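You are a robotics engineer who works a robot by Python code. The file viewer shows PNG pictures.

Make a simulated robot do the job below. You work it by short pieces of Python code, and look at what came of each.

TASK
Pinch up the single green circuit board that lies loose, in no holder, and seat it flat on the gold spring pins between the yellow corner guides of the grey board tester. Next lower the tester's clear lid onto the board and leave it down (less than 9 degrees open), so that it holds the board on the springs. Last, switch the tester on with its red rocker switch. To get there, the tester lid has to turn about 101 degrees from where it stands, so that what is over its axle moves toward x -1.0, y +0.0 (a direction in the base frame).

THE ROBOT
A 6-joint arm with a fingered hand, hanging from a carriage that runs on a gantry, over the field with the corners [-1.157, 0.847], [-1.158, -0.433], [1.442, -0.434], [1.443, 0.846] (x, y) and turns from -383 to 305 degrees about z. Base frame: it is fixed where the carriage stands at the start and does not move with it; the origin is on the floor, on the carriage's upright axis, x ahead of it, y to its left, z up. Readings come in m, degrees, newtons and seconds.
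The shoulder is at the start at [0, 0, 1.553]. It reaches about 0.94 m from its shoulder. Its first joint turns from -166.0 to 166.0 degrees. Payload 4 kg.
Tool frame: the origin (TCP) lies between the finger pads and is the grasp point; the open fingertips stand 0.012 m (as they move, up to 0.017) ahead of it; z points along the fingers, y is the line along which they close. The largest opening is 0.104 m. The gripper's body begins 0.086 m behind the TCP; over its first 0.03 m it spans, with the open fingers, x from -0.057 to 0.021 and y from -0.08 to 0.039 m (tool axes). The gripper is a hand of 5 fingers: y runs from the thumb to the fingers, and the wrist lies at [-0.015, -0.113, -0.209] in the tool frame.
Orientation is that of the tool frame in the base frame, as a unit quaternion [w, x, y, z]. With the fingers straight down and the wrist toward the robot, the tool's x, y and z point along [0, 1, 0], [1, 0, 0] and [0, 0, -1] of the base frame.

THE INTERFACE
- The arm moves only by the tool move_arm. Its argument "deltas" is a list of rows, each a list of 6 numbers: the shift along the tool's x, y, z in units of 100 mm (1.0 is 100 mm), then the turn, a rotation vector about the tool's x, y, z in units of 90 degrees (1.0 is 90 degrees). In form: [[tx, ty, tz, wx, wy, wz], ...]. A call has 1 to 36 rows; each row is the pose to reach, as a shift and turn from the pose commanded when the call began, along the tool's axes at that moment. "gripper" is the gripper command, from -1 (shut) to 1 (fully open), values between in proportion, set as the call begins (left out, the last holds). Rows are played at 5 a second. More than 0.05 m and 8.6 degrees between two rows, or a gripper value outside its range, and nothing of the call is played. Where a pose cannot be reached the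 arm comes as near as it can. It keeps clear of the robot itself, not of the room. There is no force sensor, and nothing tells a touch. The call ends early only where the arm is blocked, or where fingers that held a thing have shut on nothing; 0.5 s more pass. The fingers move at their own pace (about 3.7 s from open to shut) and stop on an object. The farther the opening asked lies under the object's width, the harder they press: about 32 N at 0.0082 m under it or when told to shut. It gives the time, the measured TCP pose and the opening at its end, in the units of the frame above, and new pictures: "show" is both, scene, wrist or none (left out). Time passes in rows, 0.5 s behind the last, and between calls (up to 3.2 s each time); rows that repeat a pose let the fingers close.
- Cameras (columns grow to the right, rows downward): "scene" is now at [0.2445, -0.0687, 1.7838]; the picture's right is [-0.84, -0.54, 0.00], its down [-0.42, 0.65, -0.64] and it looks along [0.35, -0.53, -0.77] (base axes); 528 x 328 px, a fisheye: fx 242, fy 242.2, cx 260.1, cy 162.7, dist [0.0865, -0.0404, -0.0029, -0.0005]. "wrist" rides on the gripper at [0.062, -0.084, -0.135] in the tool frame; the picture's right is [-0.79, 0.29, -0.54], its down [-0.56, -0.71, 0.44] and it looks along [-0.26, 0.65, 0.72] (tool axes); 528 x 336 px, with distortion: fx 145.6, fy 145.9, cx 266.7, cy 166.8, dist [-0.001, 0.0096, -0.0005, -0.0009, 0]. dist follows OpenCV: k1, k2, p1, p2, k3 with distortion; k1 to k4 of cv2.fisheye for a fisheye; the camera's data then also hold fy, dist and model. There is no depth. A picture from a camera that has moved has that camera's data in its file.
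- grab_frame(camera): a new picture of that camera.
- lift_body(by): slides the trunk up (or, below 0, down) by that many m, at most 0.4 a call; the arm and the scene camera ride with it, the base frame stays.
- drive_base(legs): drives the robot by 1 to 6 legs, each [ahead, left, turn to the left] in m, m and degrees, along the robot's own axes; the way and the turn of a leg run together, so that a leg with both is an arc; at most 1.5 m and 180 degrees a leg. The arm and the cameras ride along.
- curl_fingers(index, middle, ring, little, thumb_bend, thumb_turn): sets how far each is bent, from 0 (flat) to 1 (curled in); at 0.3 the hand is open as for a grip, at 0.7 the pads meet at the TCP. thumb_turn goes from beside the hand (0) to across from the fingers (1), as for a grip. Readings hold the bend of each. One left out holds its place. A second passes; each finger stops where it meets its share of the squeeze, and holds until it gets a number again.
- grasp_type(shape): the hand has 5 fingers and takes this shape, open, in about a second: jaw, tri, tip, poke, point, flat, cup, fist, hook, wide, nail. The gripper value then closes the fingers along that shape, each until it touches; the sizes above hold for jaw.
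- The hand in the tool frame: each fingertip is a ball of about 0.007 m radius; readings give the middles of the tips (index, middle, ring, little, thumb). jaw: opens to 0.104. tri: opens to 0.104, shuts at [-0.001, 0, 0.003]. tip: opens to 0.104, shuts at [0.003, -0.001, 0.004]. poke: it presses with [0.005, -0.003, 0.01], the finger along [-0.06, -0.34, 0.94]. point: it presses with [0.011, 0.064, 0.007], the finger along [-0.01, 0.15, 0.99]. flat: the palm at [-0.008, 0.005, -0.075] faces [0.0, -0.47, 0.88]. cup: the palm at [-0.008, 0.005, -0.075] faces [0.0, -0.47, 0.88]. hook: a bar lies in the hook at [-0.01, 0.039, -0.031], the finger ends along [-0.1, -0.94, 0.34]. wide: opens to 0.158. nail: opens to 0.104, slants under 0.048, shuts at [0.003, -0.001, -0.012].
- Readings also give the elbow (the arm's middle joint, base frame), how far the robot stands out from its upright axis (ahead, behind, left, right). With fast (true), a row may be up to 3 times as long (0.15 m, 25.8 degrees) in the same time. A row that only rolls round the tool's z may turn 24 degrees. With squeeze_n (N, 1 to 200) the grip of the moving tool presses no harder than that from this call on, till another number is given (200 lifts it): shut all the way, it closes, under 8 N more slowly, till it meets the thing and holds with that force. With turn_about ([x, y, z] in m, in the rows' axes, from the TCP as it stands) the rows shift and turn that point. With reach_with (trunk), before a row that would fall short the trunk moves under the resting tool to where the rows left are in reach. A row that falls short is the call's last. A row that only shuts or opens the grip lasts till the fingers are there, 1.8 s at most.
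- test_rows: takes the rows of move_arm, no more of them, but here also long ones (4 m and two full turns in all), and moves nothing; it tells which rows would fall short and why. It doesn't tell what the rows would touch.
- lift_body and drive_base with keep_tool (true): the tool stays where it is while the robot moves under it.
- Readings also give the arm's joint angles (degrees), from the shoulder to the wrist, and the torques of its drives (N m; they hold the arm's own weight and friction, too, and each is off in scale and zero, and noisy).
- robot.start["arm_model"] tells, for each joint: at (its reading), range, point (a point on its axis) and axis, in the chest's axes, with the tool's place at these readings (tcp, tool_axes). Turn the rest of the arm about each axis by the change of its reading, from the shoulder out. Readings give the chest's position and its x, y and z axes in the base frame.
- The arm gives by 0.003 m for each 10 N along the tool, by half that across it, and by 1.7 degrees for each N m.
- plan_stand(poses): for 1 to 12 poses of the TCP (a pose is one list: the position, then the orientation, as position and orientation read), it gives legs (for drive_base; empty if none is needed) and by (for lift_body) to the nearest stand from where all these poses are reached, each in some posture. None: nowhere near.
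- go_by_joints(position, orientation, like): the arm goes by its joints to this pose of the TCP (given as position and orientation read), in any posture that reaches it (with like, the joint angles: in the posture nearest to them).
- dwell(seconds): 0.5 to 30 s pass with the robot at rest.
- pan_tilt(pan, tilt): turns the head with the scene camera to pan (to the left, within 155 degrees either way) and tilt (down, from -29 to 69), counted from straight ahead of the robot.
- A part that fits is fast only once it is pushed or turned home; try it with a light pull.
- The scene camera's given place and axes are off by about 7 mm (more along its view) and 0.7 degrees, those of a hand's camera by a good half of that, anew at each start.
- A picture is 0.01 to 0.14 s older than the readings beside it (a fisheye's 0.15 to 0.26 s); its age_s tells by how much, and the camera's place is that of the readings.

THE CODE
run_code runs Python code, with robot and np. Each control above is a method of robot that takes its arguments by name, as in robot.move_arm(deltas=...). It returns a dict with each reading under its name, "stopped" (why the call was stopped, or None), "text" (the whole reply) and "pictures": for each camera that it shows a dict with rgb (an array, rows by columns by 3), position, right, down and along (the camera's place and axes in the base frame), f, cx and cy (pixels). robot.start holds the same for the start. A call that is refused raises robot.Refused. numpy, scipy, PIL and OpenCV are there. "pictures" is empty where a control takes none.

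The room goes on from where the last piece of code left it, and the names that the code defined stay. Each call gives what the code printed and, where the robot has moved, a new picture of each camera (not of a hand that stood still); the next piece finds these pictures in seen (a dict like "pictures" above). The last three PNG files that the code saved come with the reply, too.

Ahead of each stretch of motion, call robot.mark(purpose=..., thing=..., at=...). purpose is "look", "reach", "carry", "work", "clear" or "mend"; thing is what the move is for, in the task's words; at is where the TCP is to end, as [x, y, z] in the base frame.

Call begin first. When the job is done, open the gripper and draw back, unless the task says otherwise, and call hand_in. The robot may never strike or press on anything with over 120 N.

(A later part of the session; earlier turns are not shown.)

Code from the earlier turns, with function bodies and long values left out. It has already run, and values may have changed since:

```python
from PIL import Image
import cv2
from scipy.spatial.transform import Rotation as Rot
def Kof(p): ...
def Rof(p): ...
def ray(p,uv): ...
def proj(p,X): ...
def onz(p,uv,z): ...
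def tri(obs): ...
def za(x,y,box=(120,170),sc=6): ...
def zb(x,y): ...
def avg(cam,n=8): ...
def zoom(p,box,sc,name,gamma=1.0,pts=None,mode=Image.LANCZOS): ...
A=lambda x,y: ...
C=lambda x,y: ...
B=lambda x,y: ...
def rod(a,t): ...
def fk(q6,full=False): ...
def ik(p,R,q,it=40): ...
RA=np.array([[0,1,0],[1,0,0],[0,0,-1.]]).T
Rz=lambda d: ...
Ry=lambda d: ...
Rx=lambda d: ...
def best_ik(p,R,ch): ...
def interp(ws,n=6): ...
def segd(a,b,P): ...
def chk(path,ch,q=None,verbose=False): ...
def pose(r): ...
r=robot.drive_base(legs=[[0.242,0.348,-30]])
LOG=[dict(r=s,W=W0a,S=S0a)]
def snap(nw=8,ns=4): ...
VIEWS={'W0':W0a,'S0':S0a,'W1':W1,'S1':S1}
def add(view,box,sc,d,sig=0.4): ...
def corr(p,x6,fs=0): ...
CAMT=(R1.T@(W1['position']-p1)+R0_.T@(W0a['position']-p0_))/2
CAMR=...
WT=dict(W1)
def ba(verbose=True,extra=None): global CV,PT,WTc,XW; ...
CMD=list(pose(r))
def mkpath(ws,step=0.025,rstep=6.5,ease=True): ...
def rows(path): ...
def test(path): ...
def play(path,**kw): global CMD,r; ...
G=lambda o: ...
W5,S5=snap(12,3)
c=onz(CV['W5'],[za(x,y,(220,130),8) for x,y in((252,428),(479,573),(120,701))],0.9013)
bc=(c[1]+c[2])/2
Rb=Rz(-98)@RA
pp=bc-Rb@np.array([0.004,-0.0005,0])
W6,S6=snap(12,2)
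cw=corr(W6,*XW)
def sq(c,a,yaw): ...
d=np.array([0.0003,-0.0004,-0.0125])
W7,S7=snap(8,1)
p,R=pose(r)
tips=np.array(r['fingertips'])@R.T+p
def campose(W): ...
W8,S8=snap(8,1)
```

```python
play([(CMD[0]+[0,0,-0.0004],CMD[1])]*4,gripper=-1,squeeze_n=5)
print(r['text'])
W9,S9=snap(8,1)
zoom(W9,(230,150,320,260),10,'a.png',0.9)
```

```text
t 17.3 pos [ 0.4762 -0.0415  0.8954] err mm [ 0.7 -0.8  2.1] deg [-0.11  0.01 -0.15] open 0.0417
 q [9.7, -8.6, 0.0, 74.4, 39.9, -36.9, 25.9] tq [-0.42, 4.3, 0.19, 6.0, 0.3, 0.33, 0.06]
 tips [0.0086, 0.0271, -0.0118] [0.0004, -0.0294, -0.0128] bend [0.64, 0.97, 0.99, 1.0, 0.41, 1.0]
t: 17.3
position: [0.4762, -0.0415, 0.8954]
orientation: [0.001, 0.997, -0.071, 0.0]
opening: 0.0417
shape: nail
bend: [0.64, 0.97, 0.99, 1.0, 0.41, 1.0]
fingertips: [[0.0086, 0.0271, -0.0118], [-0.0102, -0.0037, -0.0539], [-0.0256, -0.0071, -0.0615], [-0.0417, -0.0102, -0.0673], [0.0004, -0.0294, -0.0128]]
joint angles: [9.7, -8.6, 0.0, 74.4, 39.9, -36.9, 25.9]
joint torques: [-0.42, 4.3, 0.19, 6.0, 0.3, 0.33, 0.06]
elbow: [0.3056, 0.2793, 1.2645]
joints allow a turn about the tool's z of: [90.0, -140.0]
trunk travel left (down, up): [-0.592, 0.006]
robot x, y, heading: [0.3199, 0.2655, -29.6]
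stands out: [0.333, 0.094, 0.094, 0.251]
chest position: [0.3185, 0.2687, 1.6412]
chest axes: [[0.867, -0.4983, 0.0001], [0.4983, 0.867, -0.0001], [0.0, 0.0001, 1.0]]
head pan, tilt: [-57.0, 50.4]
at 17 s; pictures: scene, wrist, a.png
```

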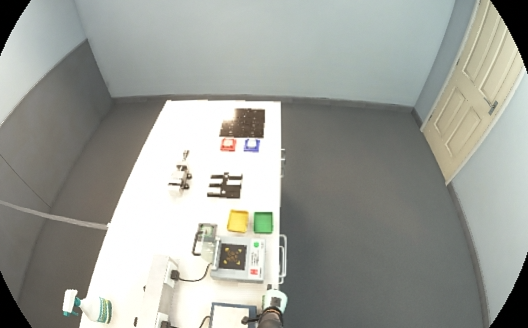

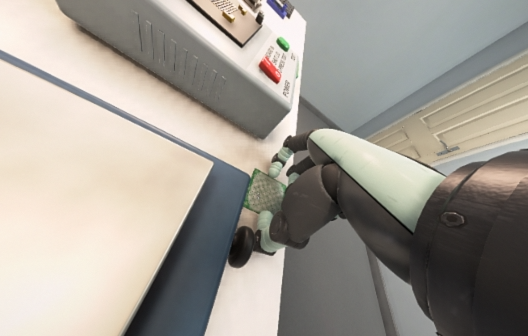

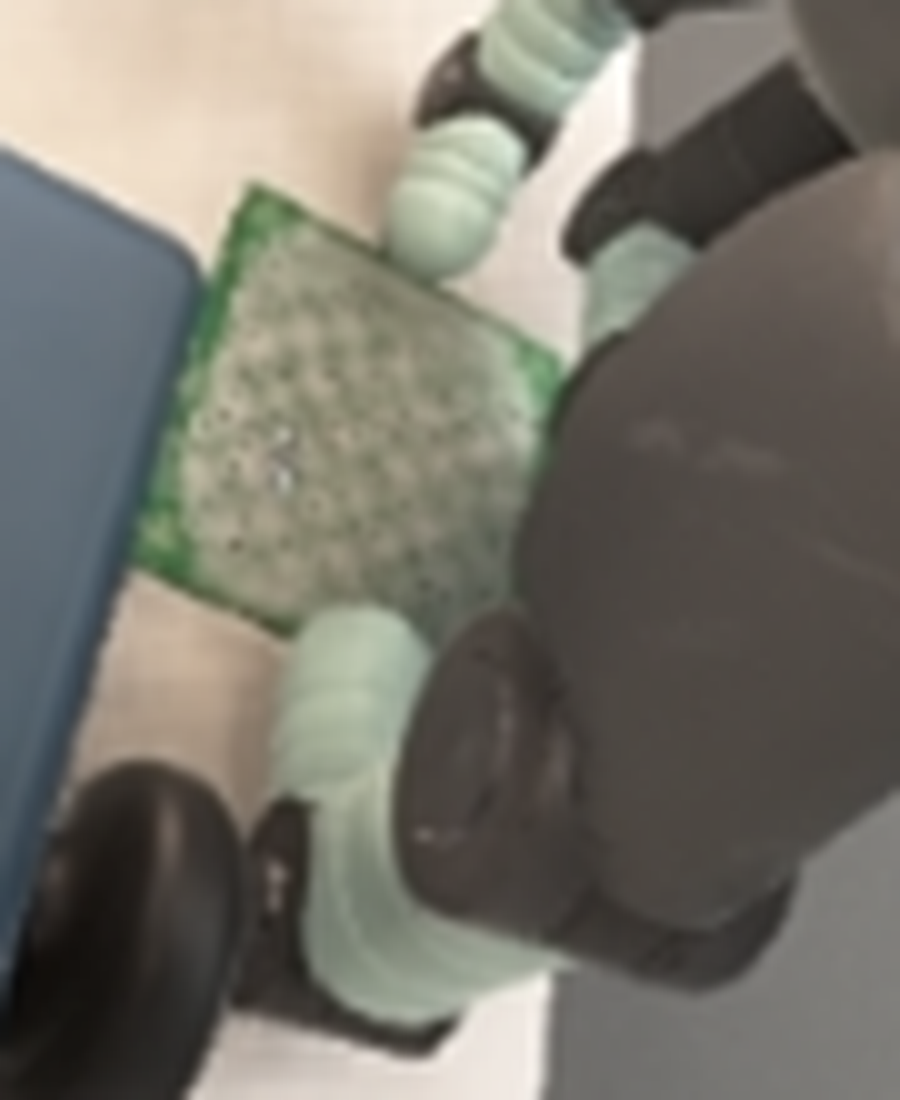

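```python
W10=avg('wrist',8)
zoom(W10,(230,150,320,260),10,'a.png',0.9)
print(robot.grab_frame(camera='wrist')['taken'])
print(test([(CMD[0],CMD[1])]))
```

```text
every row is in reach
fingertips at the last pose, as now bent (base frame): [[0.48, -0.068, 0.906], [0.466, -0.035, 0.948], [0.451, -0.03, 0.956], [0.435, -0.025, 0.961], [0.48, -0.012, 0.907]]
at 17 s; pictures: scene, wrist, a.png
```

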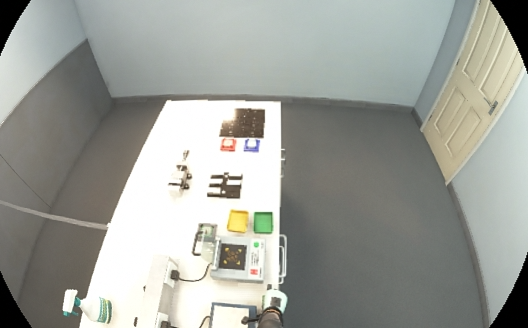

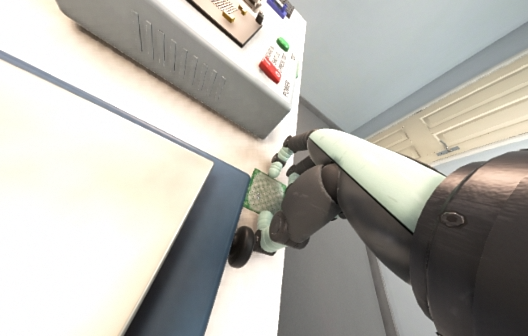

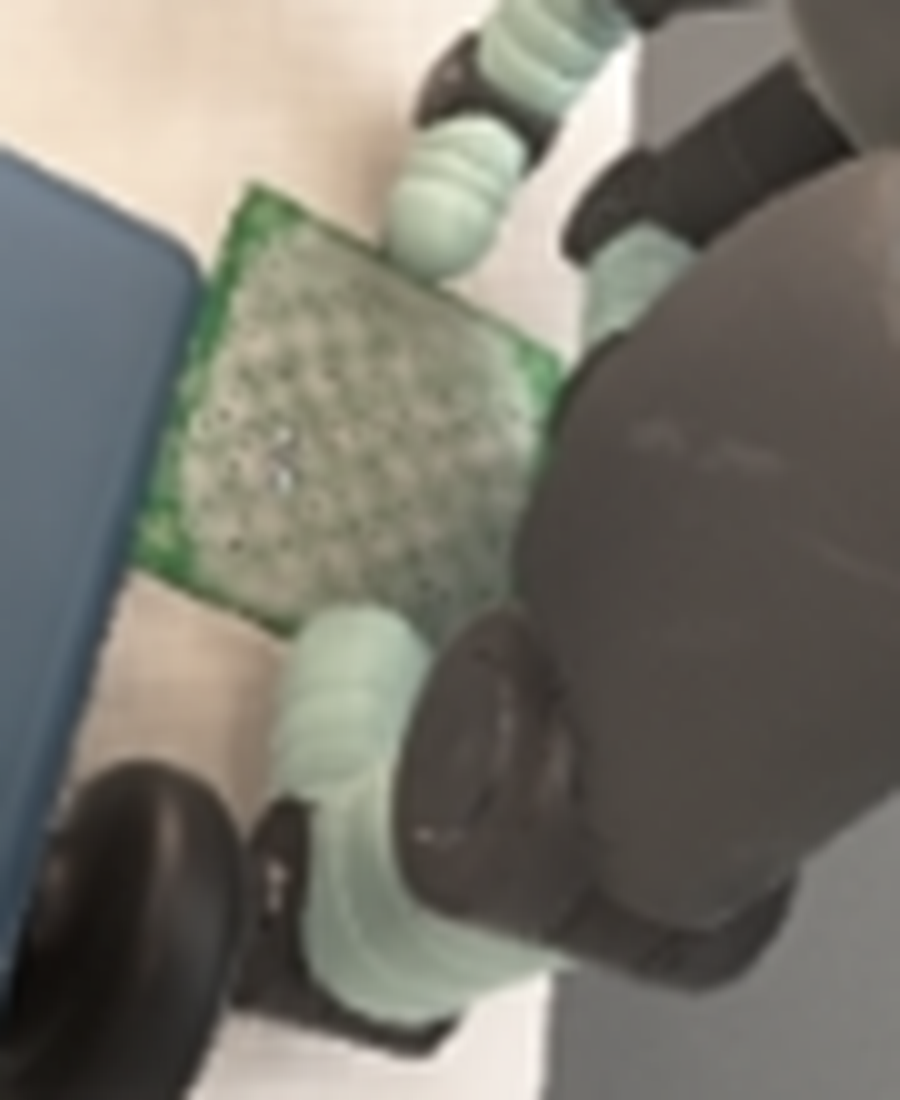

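```python
def side(ps,box,sc,name,g=1.0):
    ims=[]
    for p in ps:
        zoom(p,box,sc,'/tmp/t.png',g); ims.append(np.array(Image.open('/tmp/t.png')))
    Image.fromarray(np.hstack(ims)).save(name)
side([W6,W8,W10],(262,160,286,186),18,'a.png')
def gray(p): return cv2.cvtColor(p['rgb'].astype(np.float32),cv2.COLOR_RGB2GRAY)
def shift(a,b,box):
    m=np.zeros(a['rgb'].shape[:2],np.uint8);m[box[1]:box[3],box[0]:box[2]]=1
    return cv2.findTransformECC(gray(a),gray(b),np.eye(2,3,dtype=np.float32),cv2.MOTION_TRANSLATION,(3,100,1e-6),m,1)[1][:,2]
print('corner',shift(W8,W10,(250,164,262,175)),'near',shift(W8,W10,(246,200,256,216)),'mid',shift(W8,W10,(252,185,275,205)),'bg',shift(W8,W10,(200,150,220,170)),shift(W8,W10,(255,55,285,90)))
```

```text
corner [ 0.0366 -0.1455] near [ 0.6066 -0.1076] mid [ 0.3187 -0.0119] bg [0.0483 0.7773] [-0.2476  0.6592]
at 17 s; pictures: t.png, a.png
```

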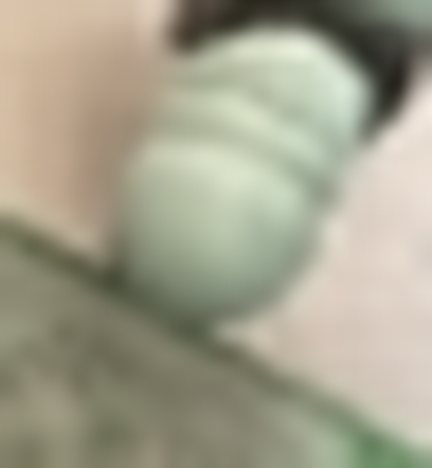

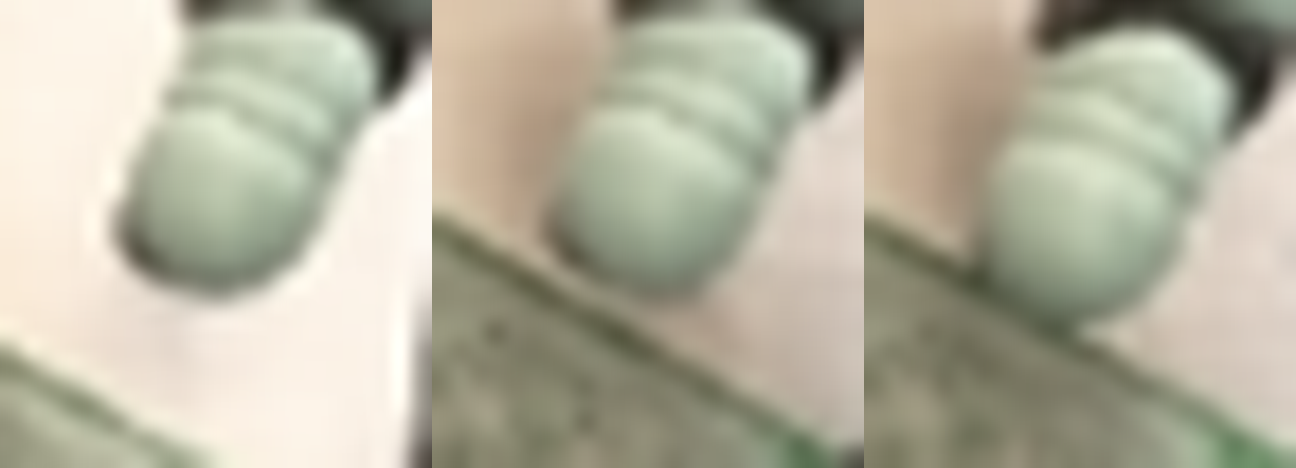

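```python
ZGRASP=CMD[0][2]
robot.mark(purpose='carry',thing='green circuit board',at=[0.621,-0.193,0.968])
play([(CMD[0]+[0,0,z],CMD[1]) for z in(0.002,0.006,0.013,0.021,0.029,0.036)])
W11,S11=snap(12,1)
zoom(W11,(230,150,320,260),10,'a.png',0.9)
```

```text
t 19.0 pos [ 0.4765 -0.0397  0.9307] err mm [1.  1.  1.4] deg [ 0.   -0.   -0.15] open 0.0415
 q [8.2, -10.7, 0.0, 83.4, 44.8, -42.4, 20.4] tq [0.34, 5.75, -0.21, 6.94, 0.33, 0.68, 0.07]
 tips [0.0086, 0.0271, -0.0118] [0.0004, -0.0294, -0.0128] bend [0.63, 0.99, 1.0, 1.0, 0.41, 1.0]
at 19 s; pictures: scene, wrist, a.png
```

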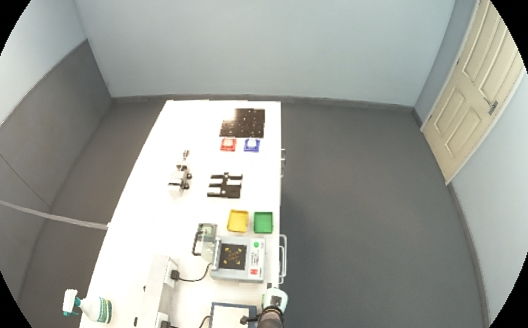

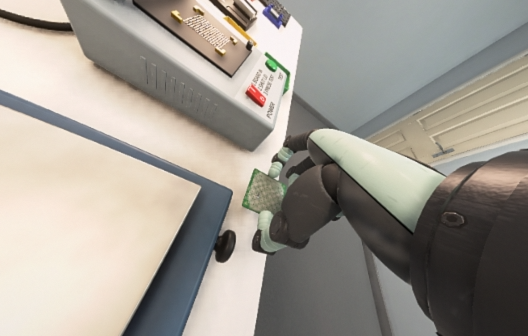

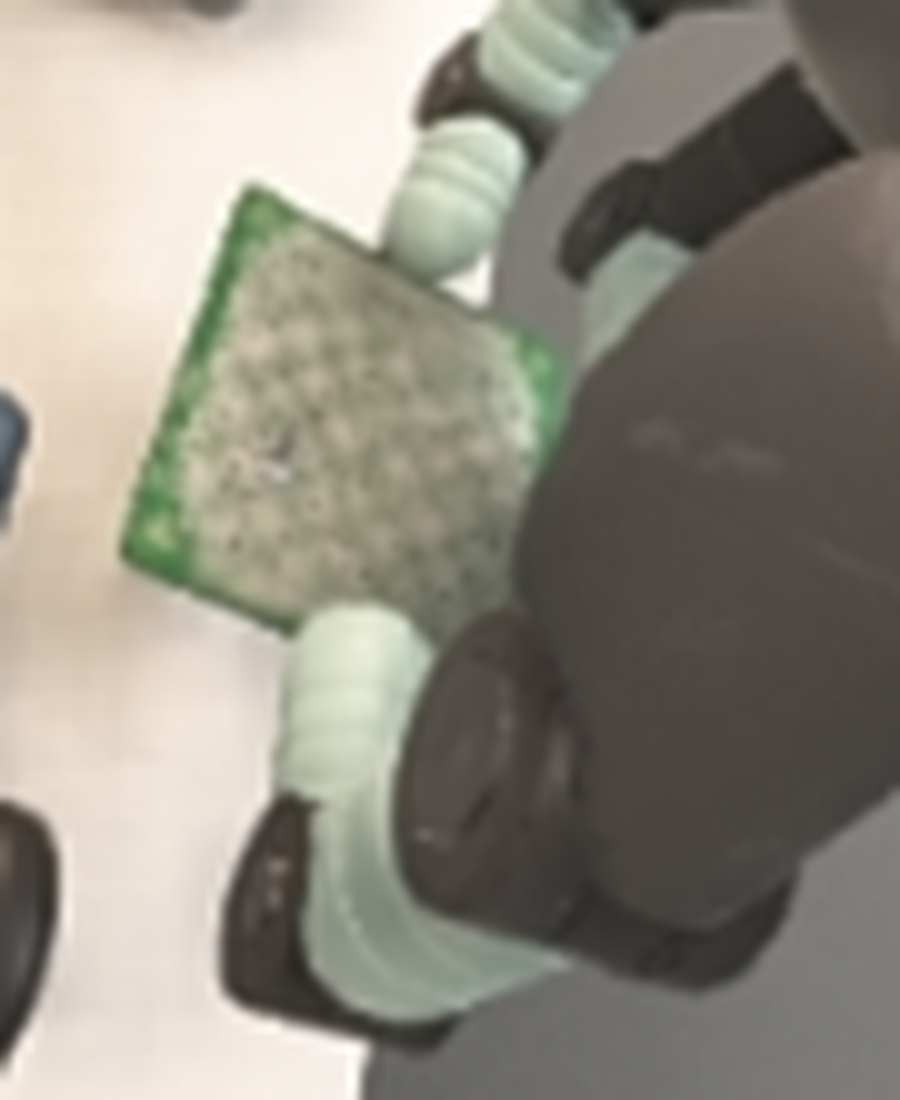

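```python
CAMT=np.mean([pose(L['r'])[1].T@(L['W']['position']-pose(L['r'])[0]) for L in LOG],0)
CAMR=Rot.from_matrix([pose(L['r'])[1].T@Rof(L['W']) for L in LOG]).mean().as_matrix()
WT['position']=CAMT;WT['right'],WT['down'],WT['along']=CAMR.T; print(CAMT)
ba(False)
c=onz(WTc,[za(x,y,(230,150),10) for x,y in((249,178),(574,366),(117,556))],-0.006)
bt=(c[1]+c[2])/2
print(c,bt,np.linalg.norm(c[1]-c[0]),np.linalg.norm(c[2]-c[0]))
a1=np.degrees(np.arctan2(*(c[0]-c[1])[1::-1]));a2=np.degrees(np.arctan2(*(c[0]-c[2])[1::-1]))-90;print(a1,a2)
nc=np.mean([PT[k] for k in('g1','g2','g3','g4','padFL','padFR','padBL','padBR')],0);print(nc)
Rn=Rz(-90+(a1+a2)/2)@RA
pn=nc-Rn@bt;pn[2]=0.988
path=mkpath([(CMD[0]*[1,1,0]+[0.001,-0.001,0.97],Rb),([0.505,-0.072,0.998],Rb),([0.595,-0.166,1.0],Rn),(pn,Rn)],0.017)
for p,R in path: print(p)
print(test(path))
```

```text
[ 0.061  -0.0835 -0.1353]
cost 37.77367056565392 164 wrist [-0.0013 -0.0017 -0.0032 -0.0011 -0.002  -0.0037] [0.0007 0.0008 0.0013 0.0032 0.0029 0.0025] scene [-0.0003  0.0023  0.0026 -0.0015 -0.0084 -0.0017] f [-0.0001  0.0008]
[[ 0.031   0.0212 -0.006 ]
 [-0.0186  0.0263 -0.006 ]
 [ 0.0262 -0.0269 -0.006 ]] [ 0.0038 -0.0003 -0.006 ] 0.049844335449153995 0.04835836729905833
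-5.816305677025162 -5.680895775683496
[ 0.6247 -0.1931  0.969 ]
[ 0.4756 -0.0408  0.9407]
[ 0.4757 -0.041   0.9516]
[ 0.4761 -0.0413  0.9619]
[ 0.4766 -0.0419  0.9711]
[ 0.4805 -0.046   0.9805]
[ 0.4889 -0.0549  0.9899]
[ 0.4995 -0.0662  0.9966]
[ 0.5095 -0.0767  0.9982]
[ 0.5199 -0.0876  0.9987]
[ 0.5309 -0.0992  0.9991]
[ 0.5423 -0.1111  0.9994]
[ 0.5537 -0.1229  0.9997]
[ 0.5646 -0.1344  0.9998]
[ 0.575  -0.1451  0.9999]
[ 0.5845 -0.155   1.    ]
[ 0.5931 -0.164   1.    ]
[ 0.6008 -0.1721  0.9991]
[ 0.6079 -0.1795  0.996 ]
[ 0.6145 -0.1864  0.992 ]
[ 0.6209 -0.1931  0.988 ]
every row is in reach
fingertips at the last pose, as now bent (base frame): [[0.626, -0.221, 1.001], [0.611, -0.189, 1.046], [0.594, -0.185, 1.053], [0.579, -0.181, 1.058], [0.624, -0.164, 1.002]]
at 19 s; pictures: scene, wrist
```

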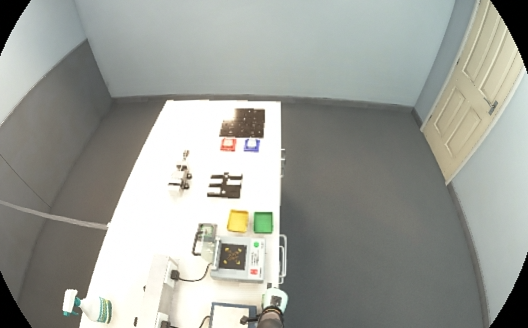

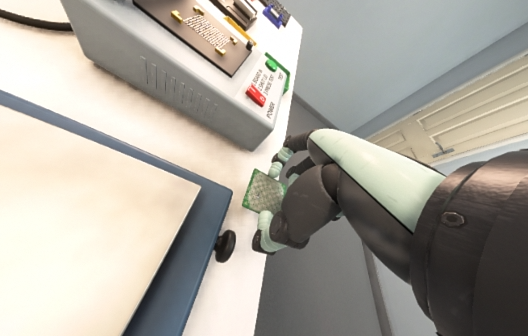

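```python
play(path)
W12,S12=snap(16,4)
zoom(W12,(205,140,315,260),9,'a.png',0.9); zoom(W12,(0,0,400,336),3,'b.png',1.0); zoom(S12,(185,220,285,310),11,'c.png',1.3)
```

```text
t 23.3 pos [ 0.623  -0.1926  0.9891] err mm [2.1 0.5 1.1] deg [ 0.11 -0.12 -0.1 ] open 0.0415
 q [12.7, 20.2, 0.0, 57.1, 42.3, -44.5, 14.4] tq [-0.14, 15.39, 0.14, 8.17, 0.24, 0.65, 0.1]
 tips [0.0086, 0.0271, -0.0118] [0.0004, -0.0294, -0.0128] bend [0.63, 0.99, 1.0, 1.0, 0.41, 1.0]
at 23 s; pictures: scene, wrist, a.png, b.png, c.png
```

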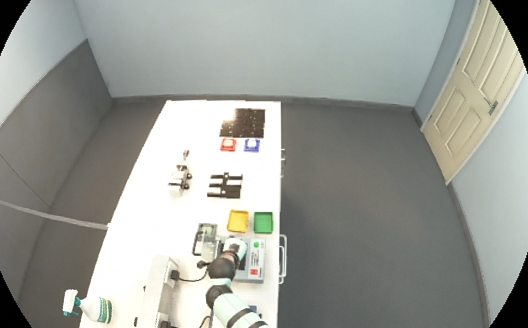

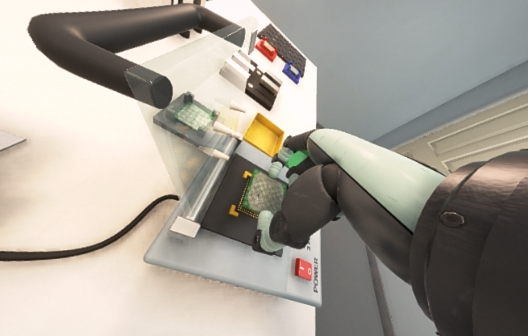

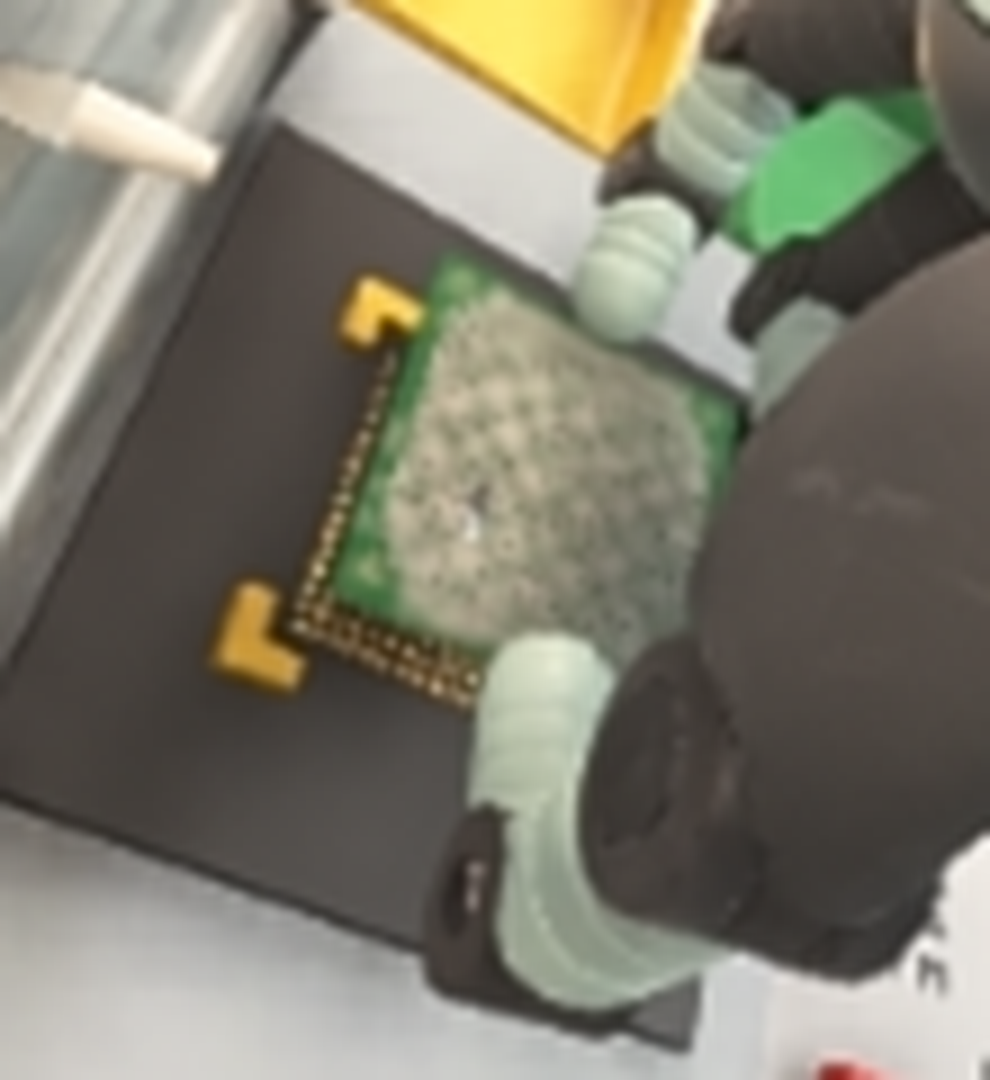

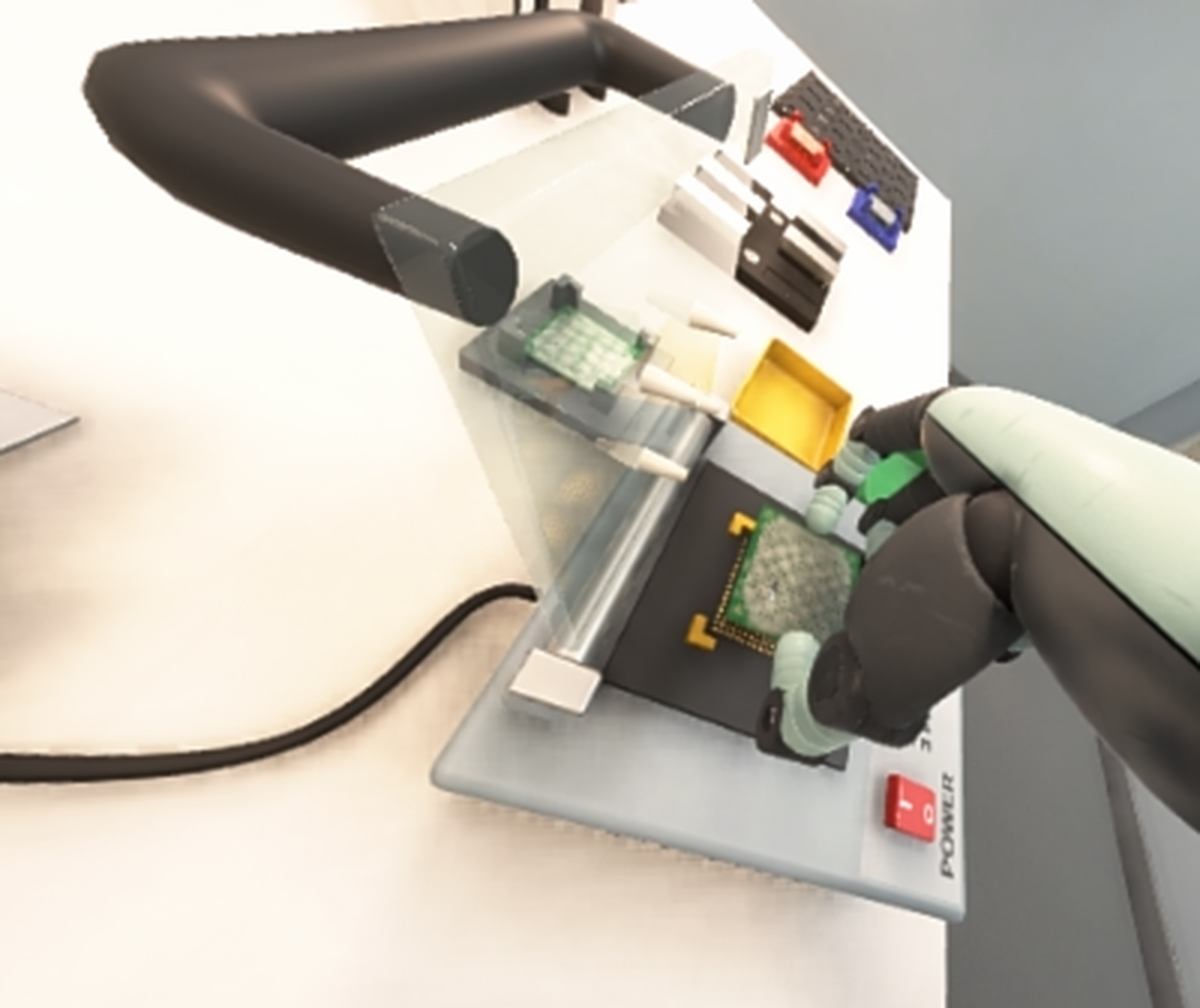

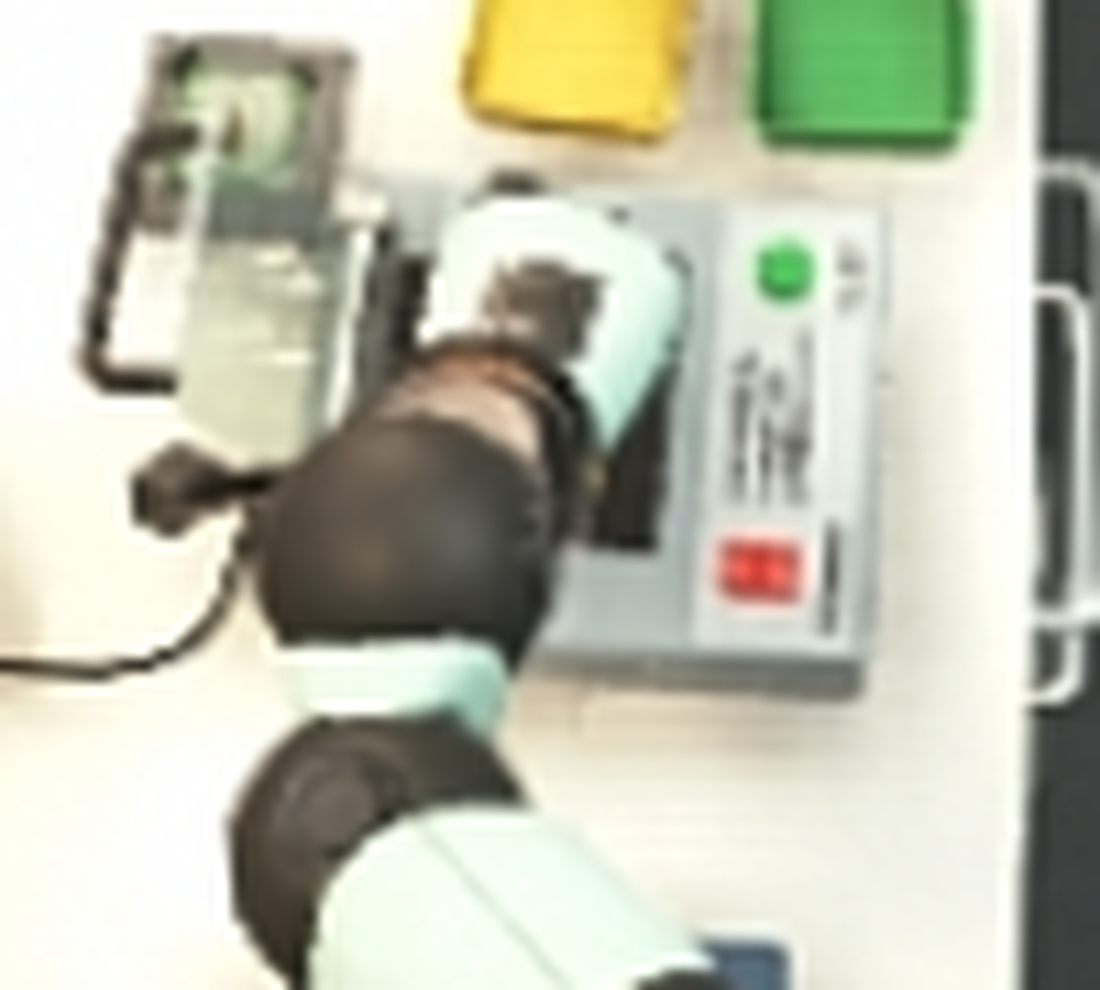

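```python
zoom(W12,(222,162,268,224),18,'a.png',0.9); zoom(W5,(188,8,262,66),15,'b.png',0.9); zoom(W12,(160,200,330,300),7,'c.png',1.0)
```

```text
at 23 s; pictures: a.png, b.png, c.png
```

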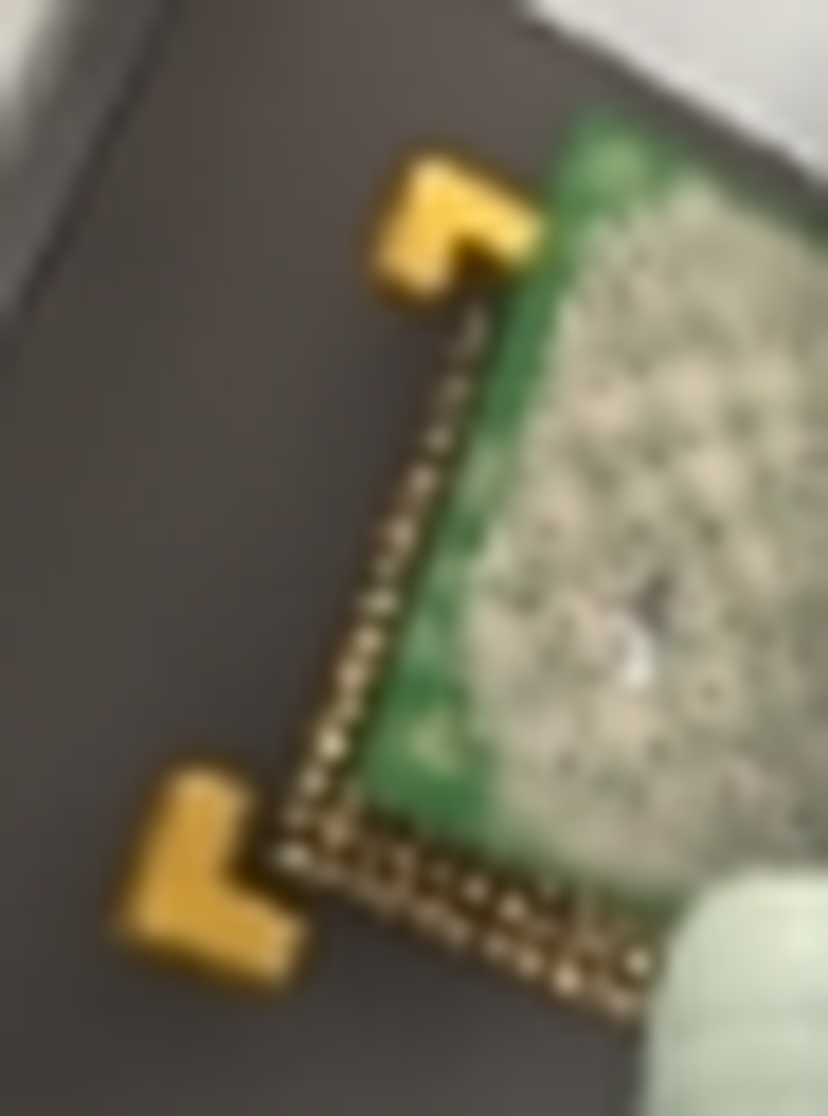

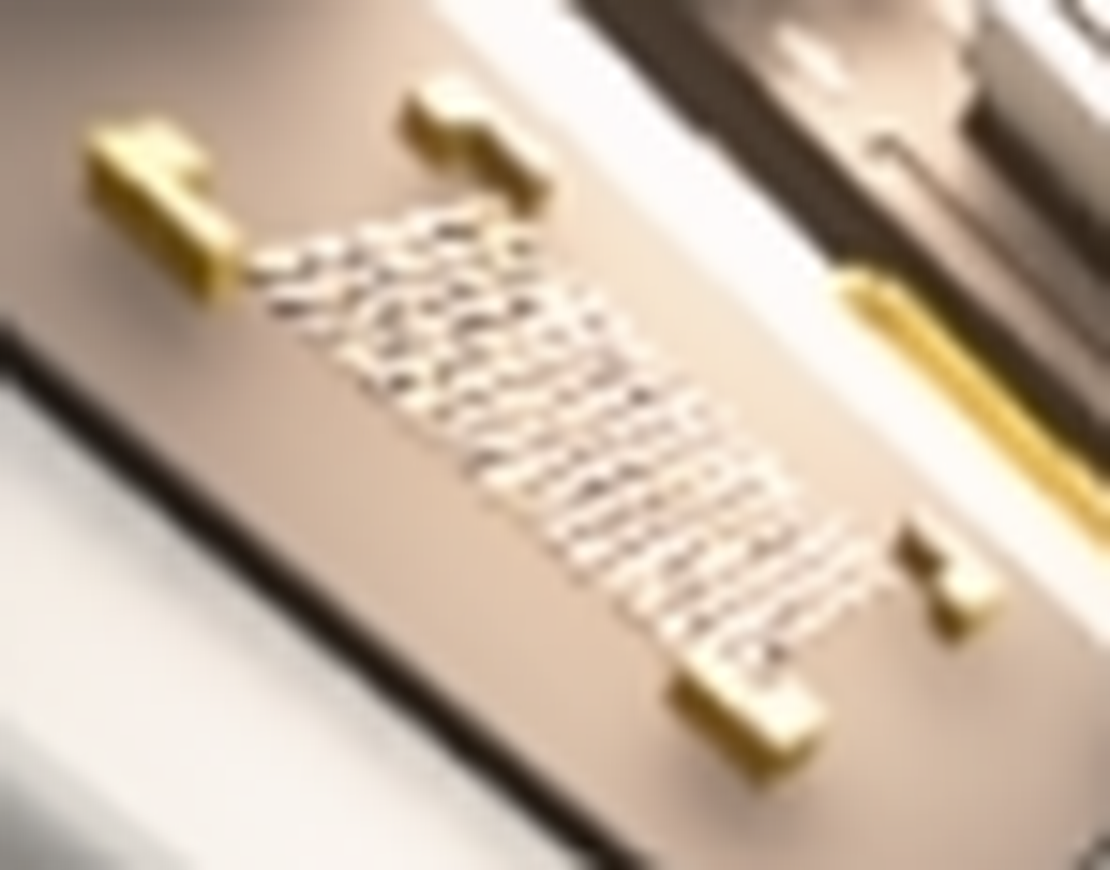

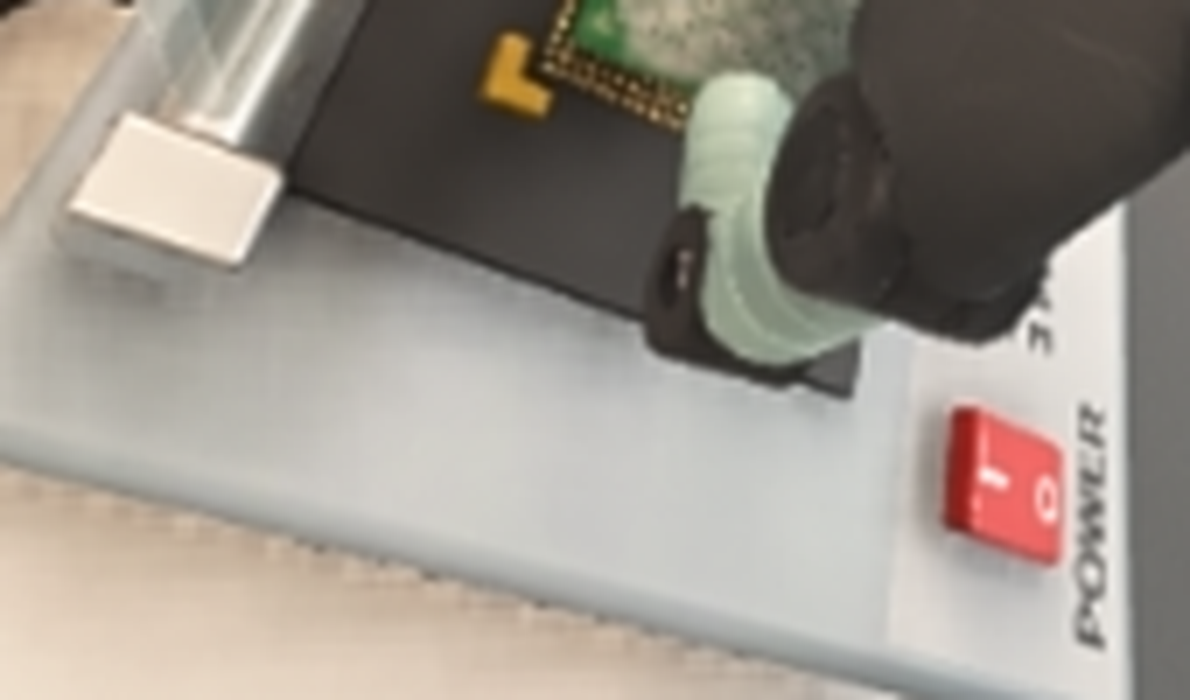

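```python
def fuse(W,rr):
    p1,R1=pose(rr);p2,R2=campose(W);R=Rot.from_matrix([R1,R2,R2]).mean().as_matrix();p=(p1+p2)/2
    q=dict(W);q['position']=p+R@CAMT;q['right'],q['down'],q['along']=(R@CAMR).T;q['tcp']=(p,R);return q
for k in list(VIEWS):
    if k[0]=='W':
        L=[L for L in LOG if L['W'] is VIEWS[k]]
        if L: VIEWS[k]=fuse(VIEWS[k],L[0]['r'])
VIEWS['W12']=fuse(W12,r)
add('W12',(222,162),18,{'g4o':(124,925),'g1o':(422,152)},0.3)
add('W5',(188,8),15,{'g4o':(88,138),'g1o':(452,77)},0.4)
add('W12',(160,200),7,{'O':(1047,500),'padFL':(855,392),'padBL':(290,181),'hingeL':(181,187)},0.4)
add('W12',(205,140),9,{'padBR':(281,121)},0.4)
ba()
cw=CV['W12'];zt=(PT['g4o'][2]+PT['g1o'][2])/2
gp=onz(cw,[za(x,y,(222,162),18) for x,y in((124,925),(218,880),(283,980),(308,922),(252,785),(180,760),(422,152),(460,232),(376,268),(432,300),(550,218))],zt);print(gp)
print('W5 front',onz(CV['W5'],[za(785,752,(188,8),15),za(1000,592,(188,8),15)],zt))
def toolpose(cw):
    R=Rof(cw)@Rof(WTc).T; return cw['position']-R@WTc['position'],R
p,R=toolpose(cw);print('tcp',p,CMD[0]);print('board',c@R.T+p, bt@R.T+p)
print('shift',shift(W11,W12,(252,185,275,205)))
```

```text
cost 42.65909680505592 176 wrist [-0.0011 -0.0013 -0.0028 -0.0004 -0.0029 -0.0039] [0.0007 0.0007 0.0013 0.0026 0.0026 0.0021] scene [-0.0001  0.0019  0.0022 -0.0013 -0.0087 -0.0021] f [0.0006 0.0007]
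O [ 0.5326 -0.1392  0.9693] [0.7 0.7 1.1] {}
b1 [ 0.5349 -0.092   0.9009] [0.7 0.8 1. ] {}
b2 [ 0.487  -0.09    0.9009] [0.6 0.8 1. ] {}
b3 [ 0.4887 -0.0415  0.9008] [0.6 0.8 1. ] {}
b4 [ 0.537  -0.0434  0.9009] [0.7 0.8 1. ] {}
g1 [ 0.6498 -0.2181  0.9711] [1.2 1.  1.2] {}
g1o [ 0.6547 -0.2234  0.9699] [0.7 1.  1.2] {}
g2 [ 0.6004 -0.2186  0.9711] [1.1 1.  1.2] {}
g3 [ 0.5999 -0.1686  0.9711] [1.1 0.9 1.2] {}
g4 [ 0.65   -0.1686  0.9711] [1.2 1.  1.2] {}
g4o [ 0.6541 -0.1642  0.9702] [0.7 0.8 1.1] {'W5': (-0.8, 0.1)}
green [ 0.5387 -0.247   0.9695] [0.8 0.9 1.2] {}
handleL [ 0.7454 -0.1554  1.0746] [2.3 1.6 4.1] {}
handleR [ 0.7474 -0.2333  1.0746] [2.3 1.9 4.1] {}
hingeL [ 0.6874 -0.1355  0.9903] [0.7 0.8 1.4] {'S0': (-0.0, -0.9), 'S1': (-0.5, 0.7)}
hingeR [ 0.6872 -0.2517  0.9903] [1.4 1.3 1.4] {'W0': (0.6, -0.1)}
mag [ 0.7095 -0.2352  1.0879] [2.4 1.3 1.5] {}
padBL [ 0.6743 -0.1443  0.966 ] [0.7 0.8 1.1] {}
padBR [ 0.6746 -0.2433  0.9659] [0.8 0.9 1.1] {'W0': (0.0, 1.0)}
padFL [ 0.5749 -0.1442  0.9658] [0.6 0.7 1. ] {}
padFR [ 0.5758 -0.2428  0.9658] [0.8 1.  1.1] {}
pegLlow [ 0.6941 -0.1806  1.0325] [1.3 1.1 1.3] {'S1': (0.7, 0.2)}
pegLup [ 0.7006 -0.1804  1.0578] [1.2 1.  1.3] {}
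pegRlow [ 0.6947 -0.2069  1.0325] [1.2 1.1 1.3] {'W2': (-0.9, 0.1)}
pegRup [ 0.7003 -0.2062  1.0578] [1.2 1.1 1.3] {'W2': (-0.7, -0.1)}
plate [ 0.5481 -0.003   0.9728] [0.7 0.8 1.1] {}
[[ 0.6544 -0.1641  0.9701]
 [ 0.6499 -0.1688  0.9701]
 [ 0.6439 -0.1648  0.9701]
 [ 0.6436 -0.1686  0.9701]
 [ 0.65   -0.175   0.9701]
 [ 0.6549 -0.1746  0.9701]
 [ 0.6547 -0.2233  0.9701]
 [ 0.6499 -0.2187  0.9701]
 [ 0.6548 -0.2127  0.9701]
 [ 0.6501 -0.2125  0.9701]
 [ 0.6438 -0.2237  0.9701]]
W5 front [[ 0.5963 -0.1667  0.9701]
 [ 0.5966 -0.2242  0.9701]]
tcp [ 0.6231 -0.1919  0.9886] [ 0.6209 -0.1931  0.988 ]
board [[ 0.6517 -0.2162  0.9946]
 [ 0.6019 -0.2162  0.9945]
 [ 0.6519 -0.1678  0.9947]] [ 0.6269 -0.192   0.9946]
shift [0.0034 0.2071]
at 23 s; pictures: none, as the robot has not moved
```

```python
d=np.array([-0.0026,-0.0017,-0.021])
play([(CMD[0]+d*np.array([a,a,b]),CMD[1]) for a,b in((0.3,0.2),(0.7,0.5),(1,0.76),(1,0.92),(1,1))])
W13,S13=snap(20,1)
VIEWS['W13']=fuse(W13,r)
zoom(W13,(232,155,296,228),15,'a.png',0.9); zoom(W13,(165,130,335,300),6,'c.png',1.0,proj(corr(VIEWS['W13'],*XW),[PT[k] for k in('O','padFL','padBL','padBR','hingeL','g4o','g1o')]))
```

```text
t 24.7 pos [ 0.6182 -0.1942  0.9666] err mm [-0.1  0.6 -0.4] deg [ 0.1  -0.23 -0.1 ] open 0.0415
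 q [13.7, 21.3, 0.0, 51.2, 38.6, -40.6, 18.4] tq [-0.09, 14.97, -0.2, 7.57, 0.32, 0.62, 0.08]
 tips [0.0086, 0.0271, -0.0118] [0.0004, -0.0294, -0.0128] bend [0.63, 0.99, 1.0, 1.0, 0.41, 1.0]
at 25 s; pictures: scene, wrist, a.png, c.png
```

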